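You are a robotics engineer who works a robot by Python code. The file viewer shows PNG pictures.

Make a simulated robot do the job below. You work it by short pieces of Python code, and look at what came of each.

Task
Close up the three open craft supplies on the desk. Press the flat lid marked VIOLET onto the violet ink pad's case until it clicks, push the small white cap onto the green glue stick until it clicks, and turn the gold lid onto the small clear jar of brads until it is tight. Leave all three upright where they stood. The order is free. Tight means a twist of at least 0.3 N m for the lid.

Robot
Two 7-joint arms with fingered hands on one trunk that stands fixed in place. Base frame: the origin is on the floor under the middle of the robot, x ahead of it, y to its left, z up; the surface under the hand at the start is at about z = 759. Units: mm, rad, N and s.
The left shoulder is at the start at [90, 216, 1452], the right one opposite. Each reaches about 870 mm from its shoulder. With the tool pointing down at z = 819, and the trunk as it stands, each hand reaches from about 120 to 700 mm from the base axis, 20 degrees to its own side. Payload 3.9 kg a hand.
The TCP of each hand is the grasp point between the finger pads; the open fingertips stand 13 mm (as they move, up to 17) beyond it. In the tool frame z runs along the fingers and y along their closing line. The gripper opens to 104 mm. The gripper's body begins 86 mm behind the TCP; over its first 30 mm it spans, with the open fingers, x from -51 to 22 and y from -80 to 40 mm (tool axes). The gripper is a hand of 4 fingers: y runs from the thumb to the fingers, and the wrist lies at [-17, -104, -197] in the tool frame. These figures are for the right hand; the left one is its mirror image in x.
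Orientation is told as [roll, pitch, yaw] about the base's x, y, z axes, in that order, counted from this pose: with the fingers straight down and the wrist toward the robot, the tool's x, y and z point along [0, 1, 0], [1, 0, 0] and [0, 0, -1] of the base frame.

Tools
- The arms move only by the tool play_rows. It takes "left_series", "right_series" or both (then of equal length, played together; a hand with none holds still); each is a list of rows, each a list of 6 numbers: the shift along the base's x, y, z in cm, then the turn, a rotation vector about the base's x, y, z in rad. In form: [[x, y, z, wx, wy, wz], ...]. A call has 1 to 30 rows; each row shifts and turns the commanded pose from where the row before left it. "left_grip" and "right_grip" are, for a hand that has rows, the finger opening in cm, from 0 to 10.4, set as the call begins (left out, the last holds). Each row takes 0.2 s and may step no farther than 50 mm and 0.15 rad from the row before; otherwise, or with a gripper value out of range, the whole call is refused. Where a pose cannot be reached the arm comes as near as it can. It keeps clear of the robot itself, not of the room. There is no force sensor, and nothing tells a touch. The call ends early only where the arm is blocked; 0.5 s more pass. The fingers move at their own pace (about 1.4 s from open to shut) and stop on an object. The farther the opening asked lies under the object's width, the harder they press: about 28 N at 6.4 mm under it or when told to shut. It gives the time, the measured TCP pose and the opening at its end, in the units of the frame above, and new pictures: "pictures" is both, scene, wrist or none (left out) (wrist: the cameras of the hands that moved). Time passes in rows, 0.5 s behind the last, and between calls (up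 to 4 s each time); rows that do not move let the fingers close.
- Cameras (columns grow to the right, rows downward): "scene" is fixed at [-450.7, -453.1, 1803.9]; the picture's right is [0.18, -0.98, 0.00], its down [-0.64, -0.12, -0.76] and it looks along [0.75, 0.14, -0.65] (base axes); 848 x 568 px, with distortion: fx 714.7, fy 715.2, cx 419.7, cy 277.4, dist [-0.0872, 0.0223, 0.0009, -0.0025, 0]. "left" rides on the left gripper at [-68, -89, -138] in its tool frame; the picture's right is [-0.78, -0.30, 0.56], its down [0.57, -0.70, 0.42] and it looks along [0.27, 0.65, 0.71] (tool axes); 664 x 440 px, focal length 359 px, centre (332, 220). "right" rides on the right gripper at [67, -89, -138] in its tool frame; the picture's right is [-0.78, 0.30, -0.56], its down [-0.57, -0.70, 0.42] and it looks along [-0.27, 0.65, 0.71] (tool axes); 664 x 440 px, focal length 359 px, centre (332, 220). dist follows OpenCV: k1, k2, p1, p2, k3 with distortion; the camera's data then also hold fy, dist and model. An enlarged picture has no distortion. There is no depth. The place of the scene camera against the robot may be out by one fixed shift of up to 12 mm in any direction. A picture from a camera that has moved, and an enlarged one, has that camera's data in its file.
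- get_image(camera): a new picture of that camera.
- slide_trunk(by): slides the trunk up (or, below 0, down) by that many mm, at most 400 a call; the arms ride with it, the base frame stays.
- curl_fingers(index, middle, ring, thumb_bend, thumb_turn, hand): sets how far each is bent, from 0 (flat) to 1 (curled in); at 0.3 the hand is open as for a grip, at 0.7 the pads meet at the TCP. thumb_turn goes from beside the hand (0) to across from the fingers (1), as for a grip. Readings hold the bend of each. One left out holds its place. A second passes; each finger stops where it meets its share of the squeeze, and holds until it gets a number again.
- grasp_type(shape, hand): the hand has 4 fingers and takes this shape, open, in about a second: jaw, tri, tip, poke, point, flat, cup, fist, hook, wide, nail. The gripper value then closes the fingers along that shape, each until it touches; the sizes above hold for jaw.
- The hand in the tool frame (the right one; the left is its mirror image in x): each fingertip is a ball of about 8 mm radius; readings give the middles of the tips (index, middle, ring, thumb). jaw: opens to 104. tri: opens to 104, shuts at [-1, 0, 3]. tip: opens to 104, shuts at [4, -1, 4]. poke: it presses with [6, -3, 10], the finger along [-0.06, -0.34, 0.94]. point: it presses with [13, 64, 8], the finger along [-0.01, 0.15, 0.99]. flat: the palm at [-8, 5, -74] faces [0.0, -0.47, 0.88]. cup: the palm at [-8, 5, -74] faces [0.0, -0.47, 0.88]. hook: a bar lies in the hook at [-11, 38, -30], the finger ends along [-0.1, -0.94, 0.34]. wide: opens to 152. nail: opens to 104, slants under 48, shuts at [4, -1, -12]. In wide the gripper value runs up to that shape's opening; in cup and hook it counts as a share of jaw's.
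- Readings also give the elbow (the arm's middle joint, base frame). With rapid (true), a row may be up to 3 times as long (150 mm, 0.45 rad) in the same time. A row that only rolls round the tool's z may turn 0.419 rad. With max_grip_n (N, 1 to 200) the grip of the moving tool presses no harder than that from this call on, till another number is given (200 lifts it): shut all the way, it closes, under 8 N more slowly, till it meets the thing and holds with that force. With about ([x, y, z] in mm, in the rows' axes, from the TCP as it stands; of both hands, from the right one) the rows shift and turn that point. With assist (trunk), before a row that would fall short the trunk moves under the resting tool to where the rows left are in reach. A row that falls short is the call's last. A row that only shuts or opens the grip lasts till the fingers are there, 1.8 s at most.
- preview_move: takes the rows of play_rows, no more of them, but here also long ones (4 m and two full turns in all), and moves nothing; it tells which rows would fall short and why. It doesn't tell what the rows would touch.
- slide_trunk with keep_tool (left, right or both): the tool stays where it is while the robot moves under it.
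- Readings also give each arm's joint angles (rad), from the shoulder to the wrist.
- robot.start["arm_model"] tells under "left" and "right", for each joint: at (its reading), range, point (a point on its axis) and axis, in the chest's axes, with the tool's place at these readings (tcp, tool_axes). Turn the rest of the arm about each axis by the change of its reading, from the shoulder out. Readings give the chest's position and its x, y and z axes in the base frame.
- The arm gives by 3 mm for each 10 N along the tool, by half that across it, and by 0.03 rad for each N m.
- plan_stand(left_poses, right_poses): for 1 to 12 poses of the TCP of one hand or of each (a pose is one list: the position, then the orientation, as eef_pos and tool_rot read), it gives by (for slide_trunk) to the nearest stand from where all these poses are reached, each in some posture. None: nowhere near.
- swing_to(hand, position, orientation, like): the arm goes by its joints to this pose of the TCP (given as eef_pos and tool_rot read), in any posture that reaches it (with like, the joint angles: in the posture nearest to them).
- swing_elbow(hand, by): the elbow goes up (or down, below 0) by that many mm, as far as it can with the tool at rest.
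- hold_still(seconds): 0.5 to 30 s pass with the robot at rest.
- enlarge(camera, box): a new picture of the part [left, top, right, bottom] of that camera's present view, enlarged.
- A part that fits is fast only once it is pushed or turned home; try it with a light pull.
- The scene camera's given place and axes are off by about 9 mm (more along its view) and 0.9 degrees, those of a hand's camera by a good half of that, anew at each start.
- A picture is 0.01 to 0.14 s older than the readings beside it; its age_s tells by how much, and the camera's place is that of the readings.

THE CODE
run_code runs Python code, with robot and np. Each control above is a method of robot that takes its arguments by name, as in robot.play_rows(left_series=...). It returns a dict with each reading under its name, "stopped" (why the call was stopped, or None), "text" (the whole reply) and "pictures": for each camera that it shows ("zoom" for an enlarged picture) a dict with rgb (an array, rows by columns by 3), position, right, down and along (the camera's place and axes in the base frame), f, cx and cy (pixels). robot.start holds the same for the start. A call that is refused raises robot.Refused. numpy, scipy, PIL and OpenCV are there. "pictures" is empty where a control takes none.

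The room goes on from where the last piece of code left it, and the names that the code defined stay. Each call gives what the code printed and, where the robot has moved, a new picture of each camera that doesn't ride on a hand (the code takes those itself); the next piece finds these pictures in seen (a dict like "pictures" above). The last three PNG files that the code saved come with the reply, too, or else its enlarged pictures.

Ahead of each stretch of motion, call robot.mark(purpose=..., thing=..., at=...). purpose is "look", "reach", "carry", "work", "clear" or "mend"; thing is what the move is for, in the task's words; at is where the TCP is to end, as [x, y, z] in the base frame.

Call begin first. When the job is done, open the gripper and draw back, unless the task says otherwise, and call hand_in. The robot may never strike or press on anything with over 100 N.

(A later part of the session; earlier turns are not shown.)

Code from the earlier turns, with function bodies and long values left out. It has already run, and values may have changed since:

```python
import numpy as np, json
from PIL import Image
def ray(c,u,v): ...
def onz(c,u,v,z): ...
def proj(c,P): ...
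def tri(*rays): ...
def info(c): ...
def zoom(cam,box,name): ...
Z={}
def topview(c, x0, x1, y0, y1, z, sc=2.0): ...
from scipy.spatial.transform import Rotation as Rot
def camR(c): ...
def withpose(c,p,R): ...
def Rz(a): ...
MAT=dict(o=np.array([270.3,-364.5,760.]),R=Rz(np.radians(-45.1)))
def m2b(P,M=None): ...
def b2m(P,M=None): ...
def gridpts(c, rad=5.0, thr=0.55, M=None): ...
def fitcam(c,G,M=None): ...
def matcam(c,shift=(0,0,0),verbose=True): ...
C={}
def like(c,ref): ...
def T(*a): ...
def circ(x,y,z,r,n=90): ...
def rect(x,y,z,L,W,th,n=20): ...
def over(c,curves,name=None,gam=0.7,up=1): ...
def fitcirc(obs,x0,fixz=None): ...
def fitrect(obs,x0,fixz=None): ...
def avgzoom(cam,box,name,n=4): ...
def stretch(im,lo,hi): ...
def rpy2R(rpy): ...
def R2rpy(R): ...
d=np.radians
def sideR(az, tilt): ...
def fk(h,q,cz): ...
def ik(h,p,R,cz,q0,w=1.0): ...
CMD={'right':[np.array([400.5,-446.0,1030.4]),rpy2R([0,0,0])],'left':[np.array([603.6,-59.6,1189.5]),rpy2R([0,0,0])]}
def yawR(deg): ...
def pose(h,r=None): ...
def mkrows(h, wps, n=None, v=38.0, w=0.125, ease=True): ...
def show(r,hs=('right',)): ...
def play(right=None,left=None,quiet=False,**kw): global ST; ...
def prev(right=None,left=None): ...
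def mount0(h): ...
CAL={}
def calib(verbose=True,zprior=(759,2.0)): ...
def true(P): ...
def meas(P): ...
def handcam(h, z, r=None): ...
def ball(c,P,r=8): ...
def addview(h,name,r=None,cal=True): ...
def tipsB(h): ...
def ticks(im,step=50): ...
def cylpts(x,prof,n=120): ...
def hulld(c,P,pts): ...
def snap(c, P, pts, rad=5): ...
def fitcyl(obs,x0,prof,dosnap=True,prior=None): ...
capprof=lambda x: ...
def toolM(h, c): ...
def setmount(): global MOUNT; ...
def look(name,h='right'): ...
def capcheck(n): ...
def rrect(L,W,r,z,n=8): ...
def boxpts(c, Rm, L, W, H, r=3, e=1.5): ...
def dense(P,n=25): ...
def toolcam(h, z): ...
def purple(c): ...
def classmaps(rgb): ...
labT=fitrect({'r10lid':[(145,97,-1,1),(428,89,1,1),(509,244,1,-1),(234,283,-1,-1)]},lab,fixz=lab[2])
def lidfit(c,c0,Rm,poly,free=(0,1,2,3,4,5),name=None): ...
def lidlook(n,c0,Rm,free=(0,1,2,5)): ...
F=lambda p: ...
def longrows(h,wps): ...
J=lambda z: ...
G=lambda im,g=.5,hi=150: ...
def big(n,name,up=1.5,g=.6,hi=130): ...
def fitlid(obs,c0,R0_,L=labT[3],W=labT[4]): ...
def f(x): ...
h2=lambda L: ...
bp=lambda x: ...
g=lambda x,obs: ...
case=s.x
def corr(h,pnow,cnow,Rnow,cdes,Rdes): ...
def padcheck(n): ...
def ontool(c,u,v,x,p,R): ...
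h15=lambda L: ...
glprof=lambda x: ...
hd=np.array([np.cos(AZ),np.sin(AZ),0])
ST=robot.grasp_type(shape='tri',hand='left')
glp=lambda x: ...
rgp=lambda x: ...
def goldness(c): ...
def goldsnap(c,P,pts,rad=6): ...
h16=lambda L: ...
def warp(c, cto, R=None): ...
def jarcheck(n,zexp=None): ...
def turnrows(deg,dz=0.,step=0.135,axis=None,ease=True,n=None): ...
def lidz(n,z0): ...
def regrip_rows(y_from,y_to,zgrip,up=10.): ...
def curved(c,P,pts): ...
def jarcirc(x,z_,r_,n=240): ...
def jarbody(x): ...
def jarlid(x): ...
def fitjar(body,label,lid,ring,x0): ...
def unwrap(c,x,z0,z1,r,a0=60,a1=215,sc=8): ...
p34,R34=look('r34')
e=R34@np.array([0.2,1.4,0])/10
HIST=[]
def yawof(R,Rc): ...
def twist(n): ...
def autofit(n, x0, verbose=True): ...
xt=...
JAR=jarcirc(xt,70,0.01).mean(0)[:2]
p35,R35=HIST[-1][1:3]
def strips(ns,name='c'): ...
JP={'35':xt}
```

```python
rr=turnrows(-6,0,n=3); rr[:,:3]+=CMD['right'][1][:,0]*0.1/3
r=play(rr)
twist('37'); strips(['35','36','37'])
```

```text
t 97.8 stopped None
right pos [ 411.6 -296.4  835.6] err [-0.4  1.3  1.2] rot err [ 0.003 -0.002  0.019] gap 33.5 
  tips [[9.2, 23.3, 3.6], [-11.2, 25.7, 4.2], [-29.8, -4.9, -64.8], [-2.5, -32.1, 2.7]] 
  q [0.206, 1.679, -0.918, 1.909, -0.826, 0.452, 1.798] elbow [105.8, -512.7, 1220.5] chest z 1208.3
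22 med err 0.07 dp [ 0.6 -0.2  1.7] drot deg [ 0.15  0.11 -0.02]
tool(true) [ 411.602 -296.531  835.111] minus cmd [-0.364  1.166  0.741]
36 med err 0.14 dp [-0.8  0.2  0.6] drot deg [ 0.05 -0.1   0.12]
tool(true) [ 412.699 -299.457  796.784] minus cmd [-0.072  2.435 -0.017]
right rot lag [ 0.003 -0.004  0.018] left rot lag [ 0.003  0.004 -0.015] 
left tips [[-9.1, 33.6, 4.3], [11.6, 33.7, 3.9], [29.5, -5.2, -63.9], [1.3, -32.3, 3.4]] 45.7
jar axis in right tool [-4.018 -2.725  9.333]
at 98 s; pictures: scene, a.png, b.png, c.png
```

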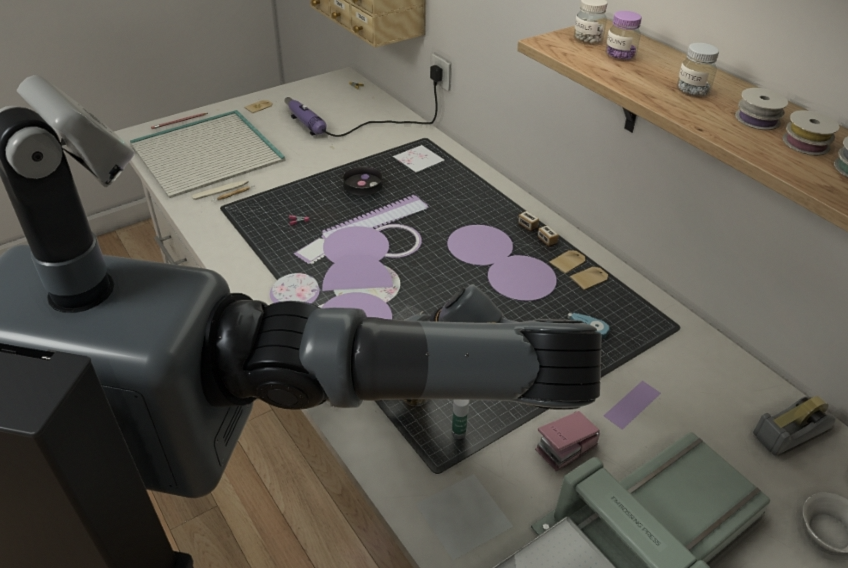

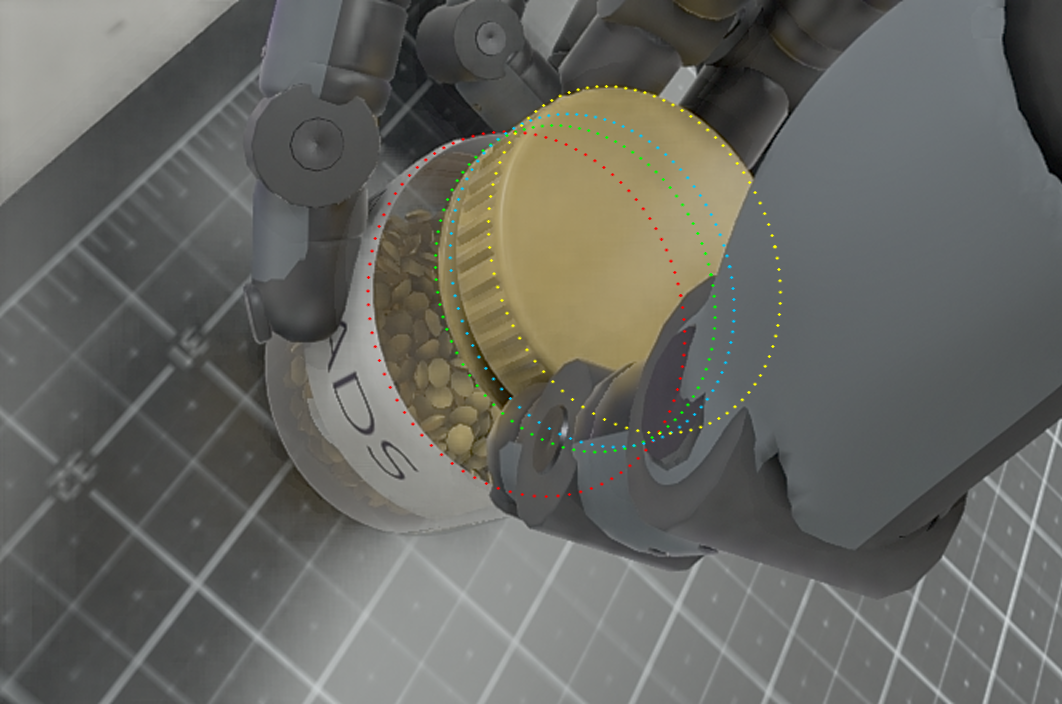

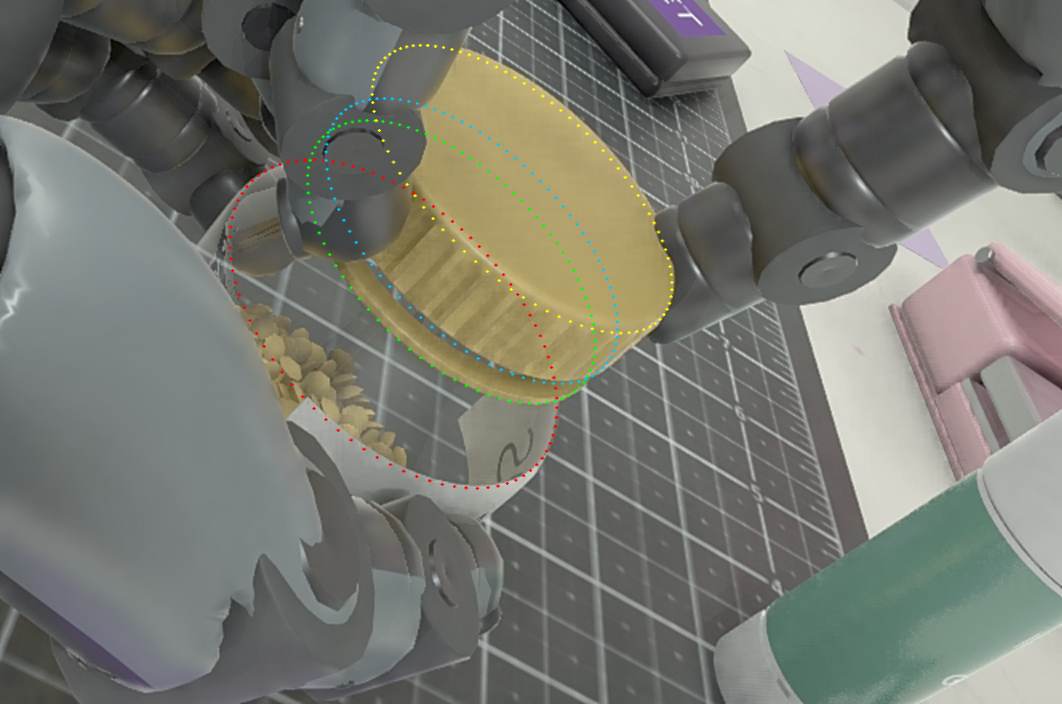

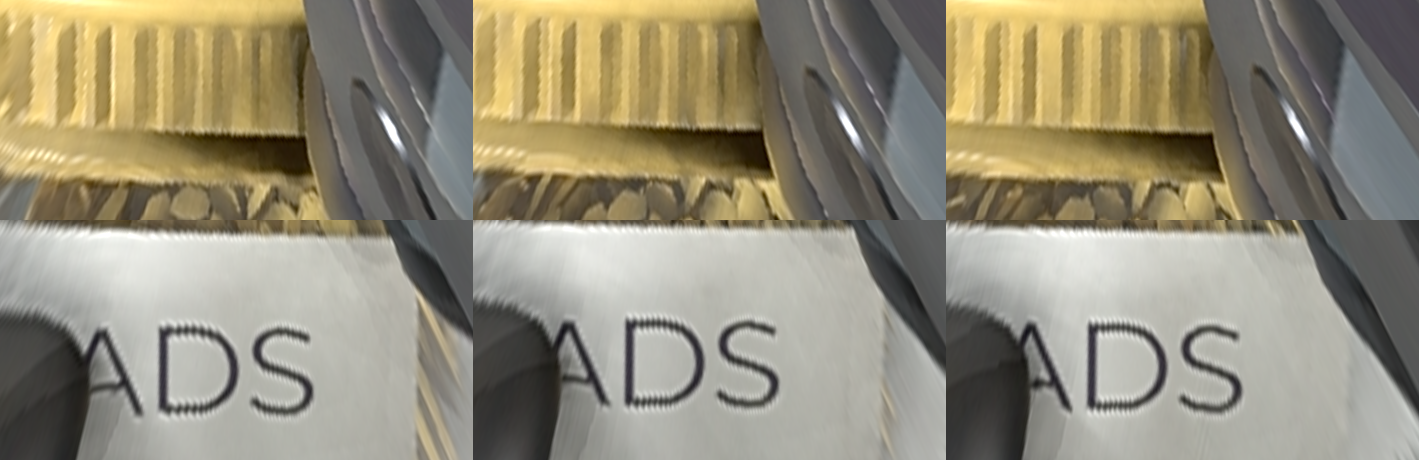

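```python
robot.mark(purpose='clear',thing='gold lid',at=(CMD['right'][0]+[0,0,25]).round().tolist())
r=play([[0]*6,[0]*6,[0,0,0.1,0,0,0],[0,0,0.4,0,0,0],[0,0,0.9,0,0,0],[0,0,1.4,0,0,0]],right_grip=7.0)
pR=CMD['right'][0]+[10,-45,100]; pL=CMD['left'][0]-105*hd+[0,0,55]
robot.mark(purpose='clear',thing='jar of brads',at=pL.round().tolist())
rl=np.vstack([np.zeros((3,6)),mkrows('left',[(CMD['left'][0]-35*hd+[0,0,8],None),(pL,None)],n=7)])
rr=np.vstack([mkrows('right',[(CMD['right'][0]+[0,-5,45],None),(pR,None)],n=7),np.zeros((3,6))])
r=play(rr,rl,left_grip=9.0)
look('l38','left'); look('r38')
c=avgzoom('left',[340,150,640,430],'l38w'); C['l38w']=like(c,C['l38']); big('l38w','a',2,g=.75,hi=190)
Image.fromarray(G(Z['r38']['rgb'].astype(float),.75,200)).save('b.png')
```

```text
t 100.4 stopped None
right pos [ 411.5 -297.8  860.5] err [-0.5 -0.1 -1.9] rot err [ 0.002 -0.004  0.001] gap 69.1 
  tips [[11.5, 41.5, 4.8], [-11.5, 44.0, 3.6], [-29.8, -7.1, -54.5], [0.1, -44.1, 2.9]] 
  q [0.204, 1.758, -0.89, 1.967, -0.782, 0.452, 1.822] elbow [106.5, -507.1, 1242.2] chest z 1209.9
t 102.9 stopped None
right pos [ 422.8 -342.1  960. ] err [ 0.8  0.6 -2.4] rot err [ 0.002 -0.004  0.001] gap 69.2 
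  tips [[11.5, 41.5, 4.8], [-10.9, 43.0, 3.8], [-29.8, -7.1, -54.5], [0.1, -44.1, 2.9]] 
  q [0.239, 2.079, -0.857, 2.021, -0.356, 0.602, 1.578] elbow [86.2, -485.4, 1334.7] chest z 1209.7
left pos [ 441.9 -196.9  852.9] err [2.  3.6 1.1] rot err [-0.001 -0.001 -0.003] gap 91.1 
  tips [[-11.9, 52.9, 4.2], [11.5, 53.2, 4.8], [30.1, -7.0, -54.9], [0.2, -53.4, 2.9]] 
  q [0.792, 0.531, -1.326, 1.482, -2.4, -0.042, -1.592] elbow [294.7, 315.4, 1040.1] chest z 1209.7
28 med err 0.08 dp [-1.2 -0.1 -0.9] drot deg [-0.04  0.02  0.08]
tool(true) [ 440.692 -197.117  851.657] minus cmd [ 0.745  3.352 -0.144]
50 med err 0.06 dp [-0.5  0.3  0. ] drot deg [ 0.14 -0.03  0.07]
tool(true) [ 422.105 -342.735  959.34 ] minus cmd [ 0.139 -0.038 -3.03 ]
at 103 s; pictures: scene, a.png, b.png
```

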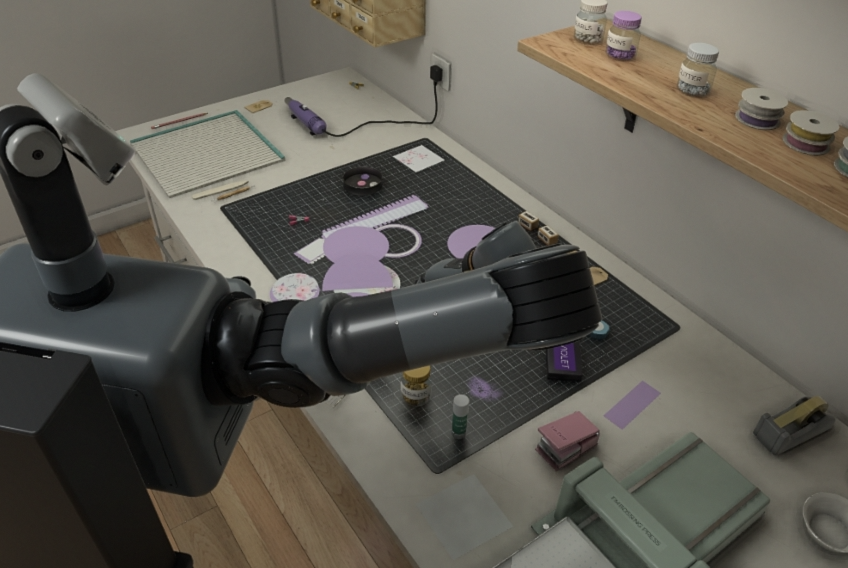

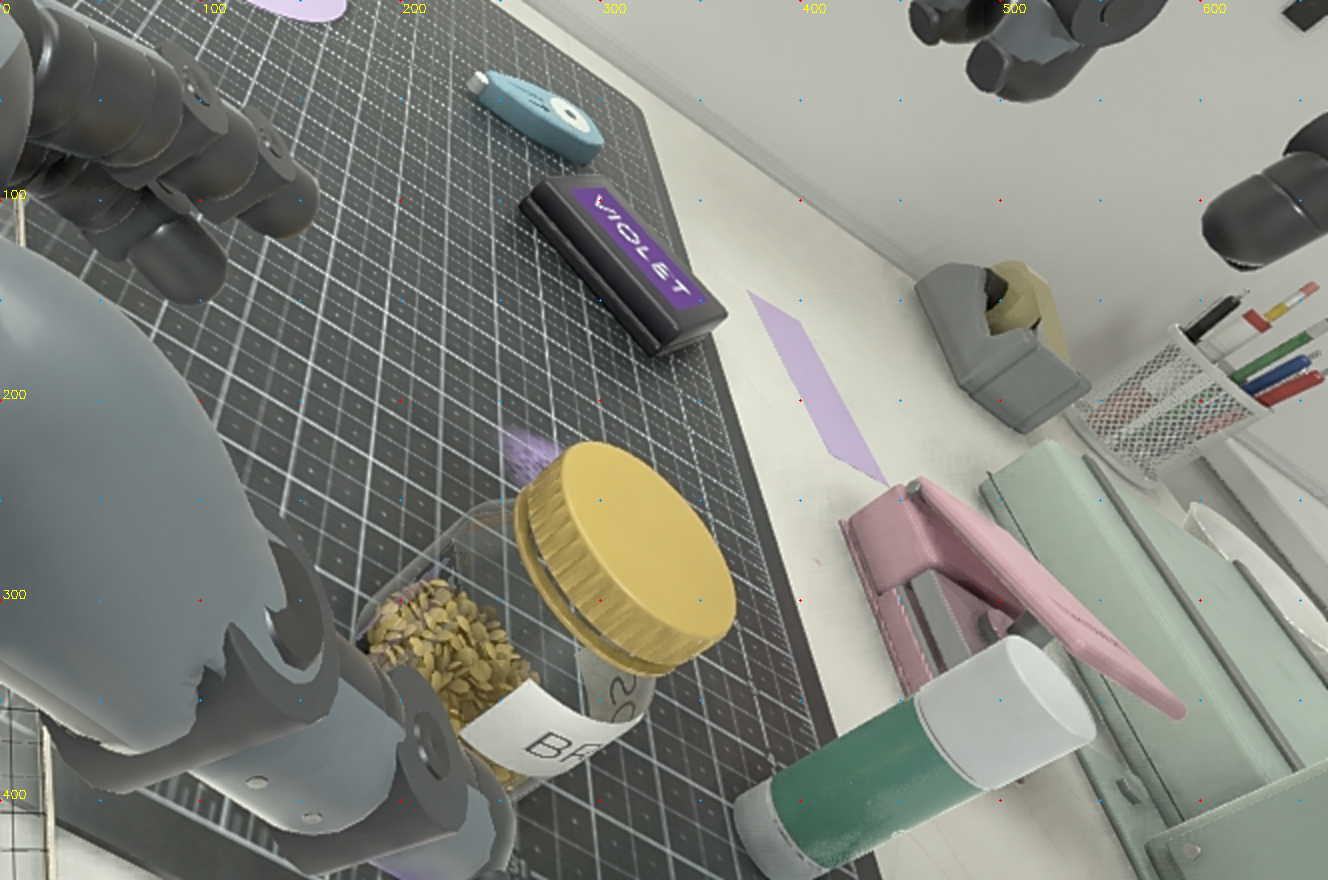

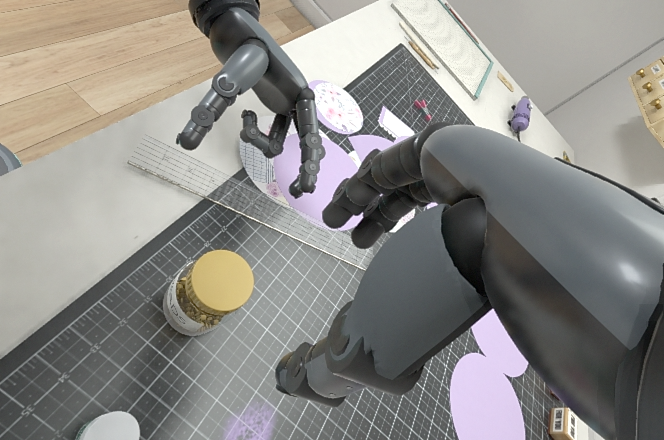

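```python
c=avgzoom('scene',[385,355,490,450],'s_f'); C['s_f']=like(c,C['s_mat'])
cv=[circ(415.3,-299.9,764,28.3),circ(415.3,-299.9,835.3,24.6),circ(347.1,-389.5,760,12.4),circ(347.1,-389.5,850.2,12.6)]
over(C['s_f'],cv,'a',gam=.7)
c=avgzoom('left',[500,340,650,440],'l_g'); C['l_g']=like(c,C['l38'])
gx_=fitcyl({},[0]*5,None) if False else None
cv=[circ(345.6,-390.3,z_,r_) for z_,r_ in[(760,12.4),(823.4,13.1),(849.8,13.1)]]
over(C['l_g'],cv,'b',up=1.5,gam=.8)
c=avgzoom('left',[410,185,520,275],'l_p'); C['l_p']=like(c,C['l38'])
over(C['l_p'],[rect(551.8,-567.7,780.8,labT[3],labT[4],d(5.2)),dense(rrect(case[3],case[4],3,0))[::2]@Rz(case[5]).T+[case[0],case[1],760.5]],'c',up=1.5,gam=.55);
```

```text
at 103 s; pictures: a.png, b.png, c.png
```

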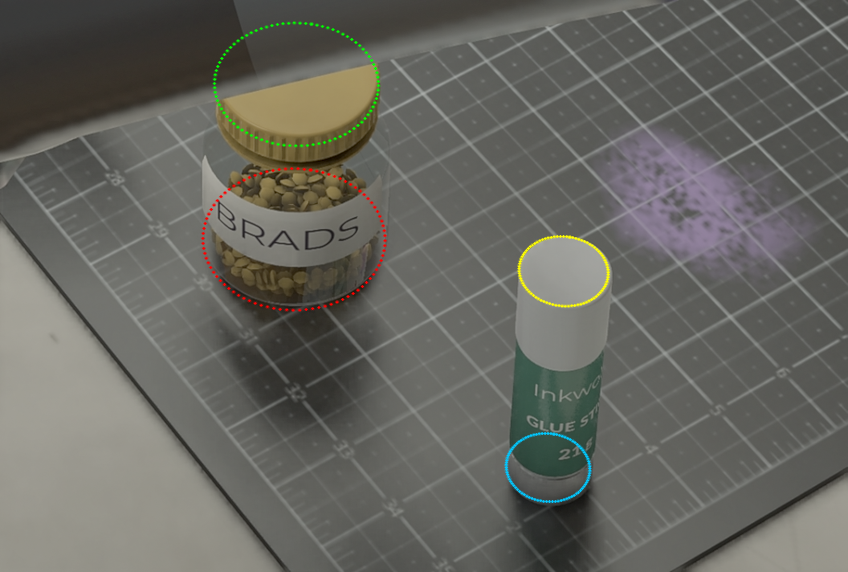

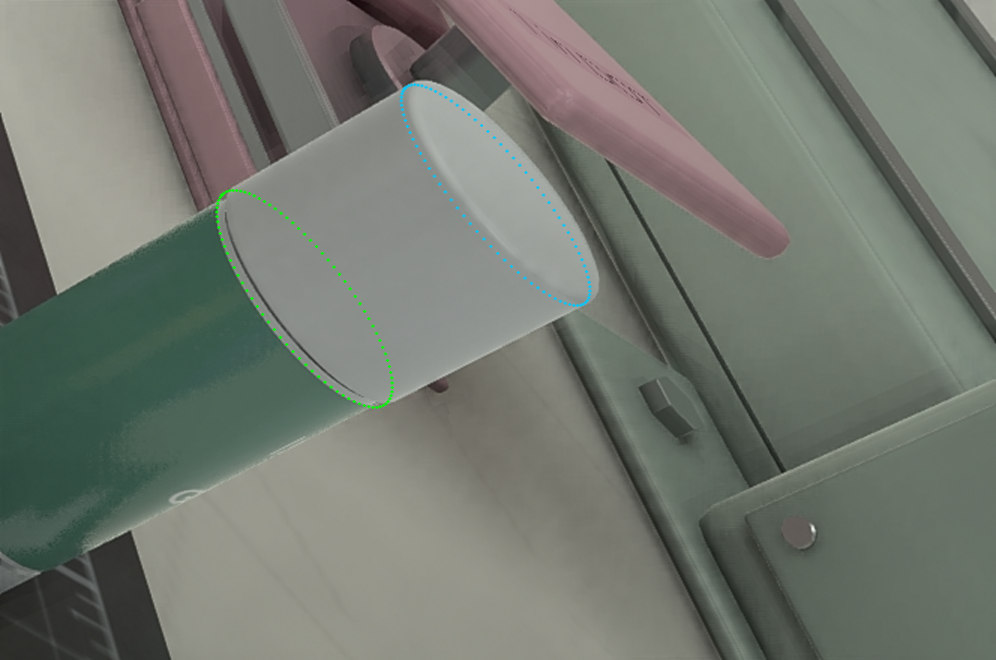

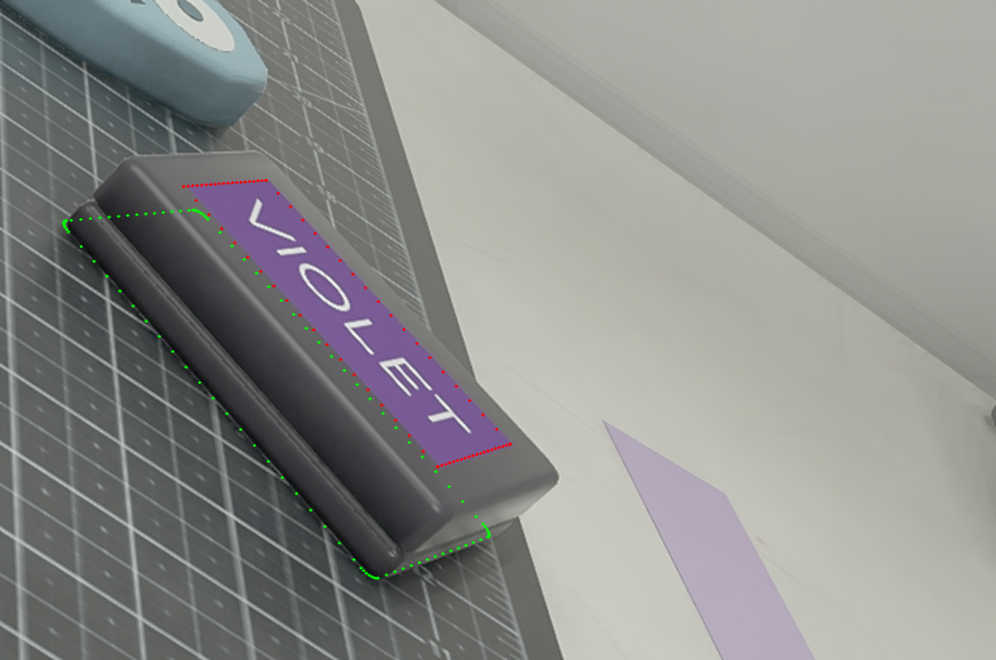

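Request:
hand_in()

```text
Handed in.
```

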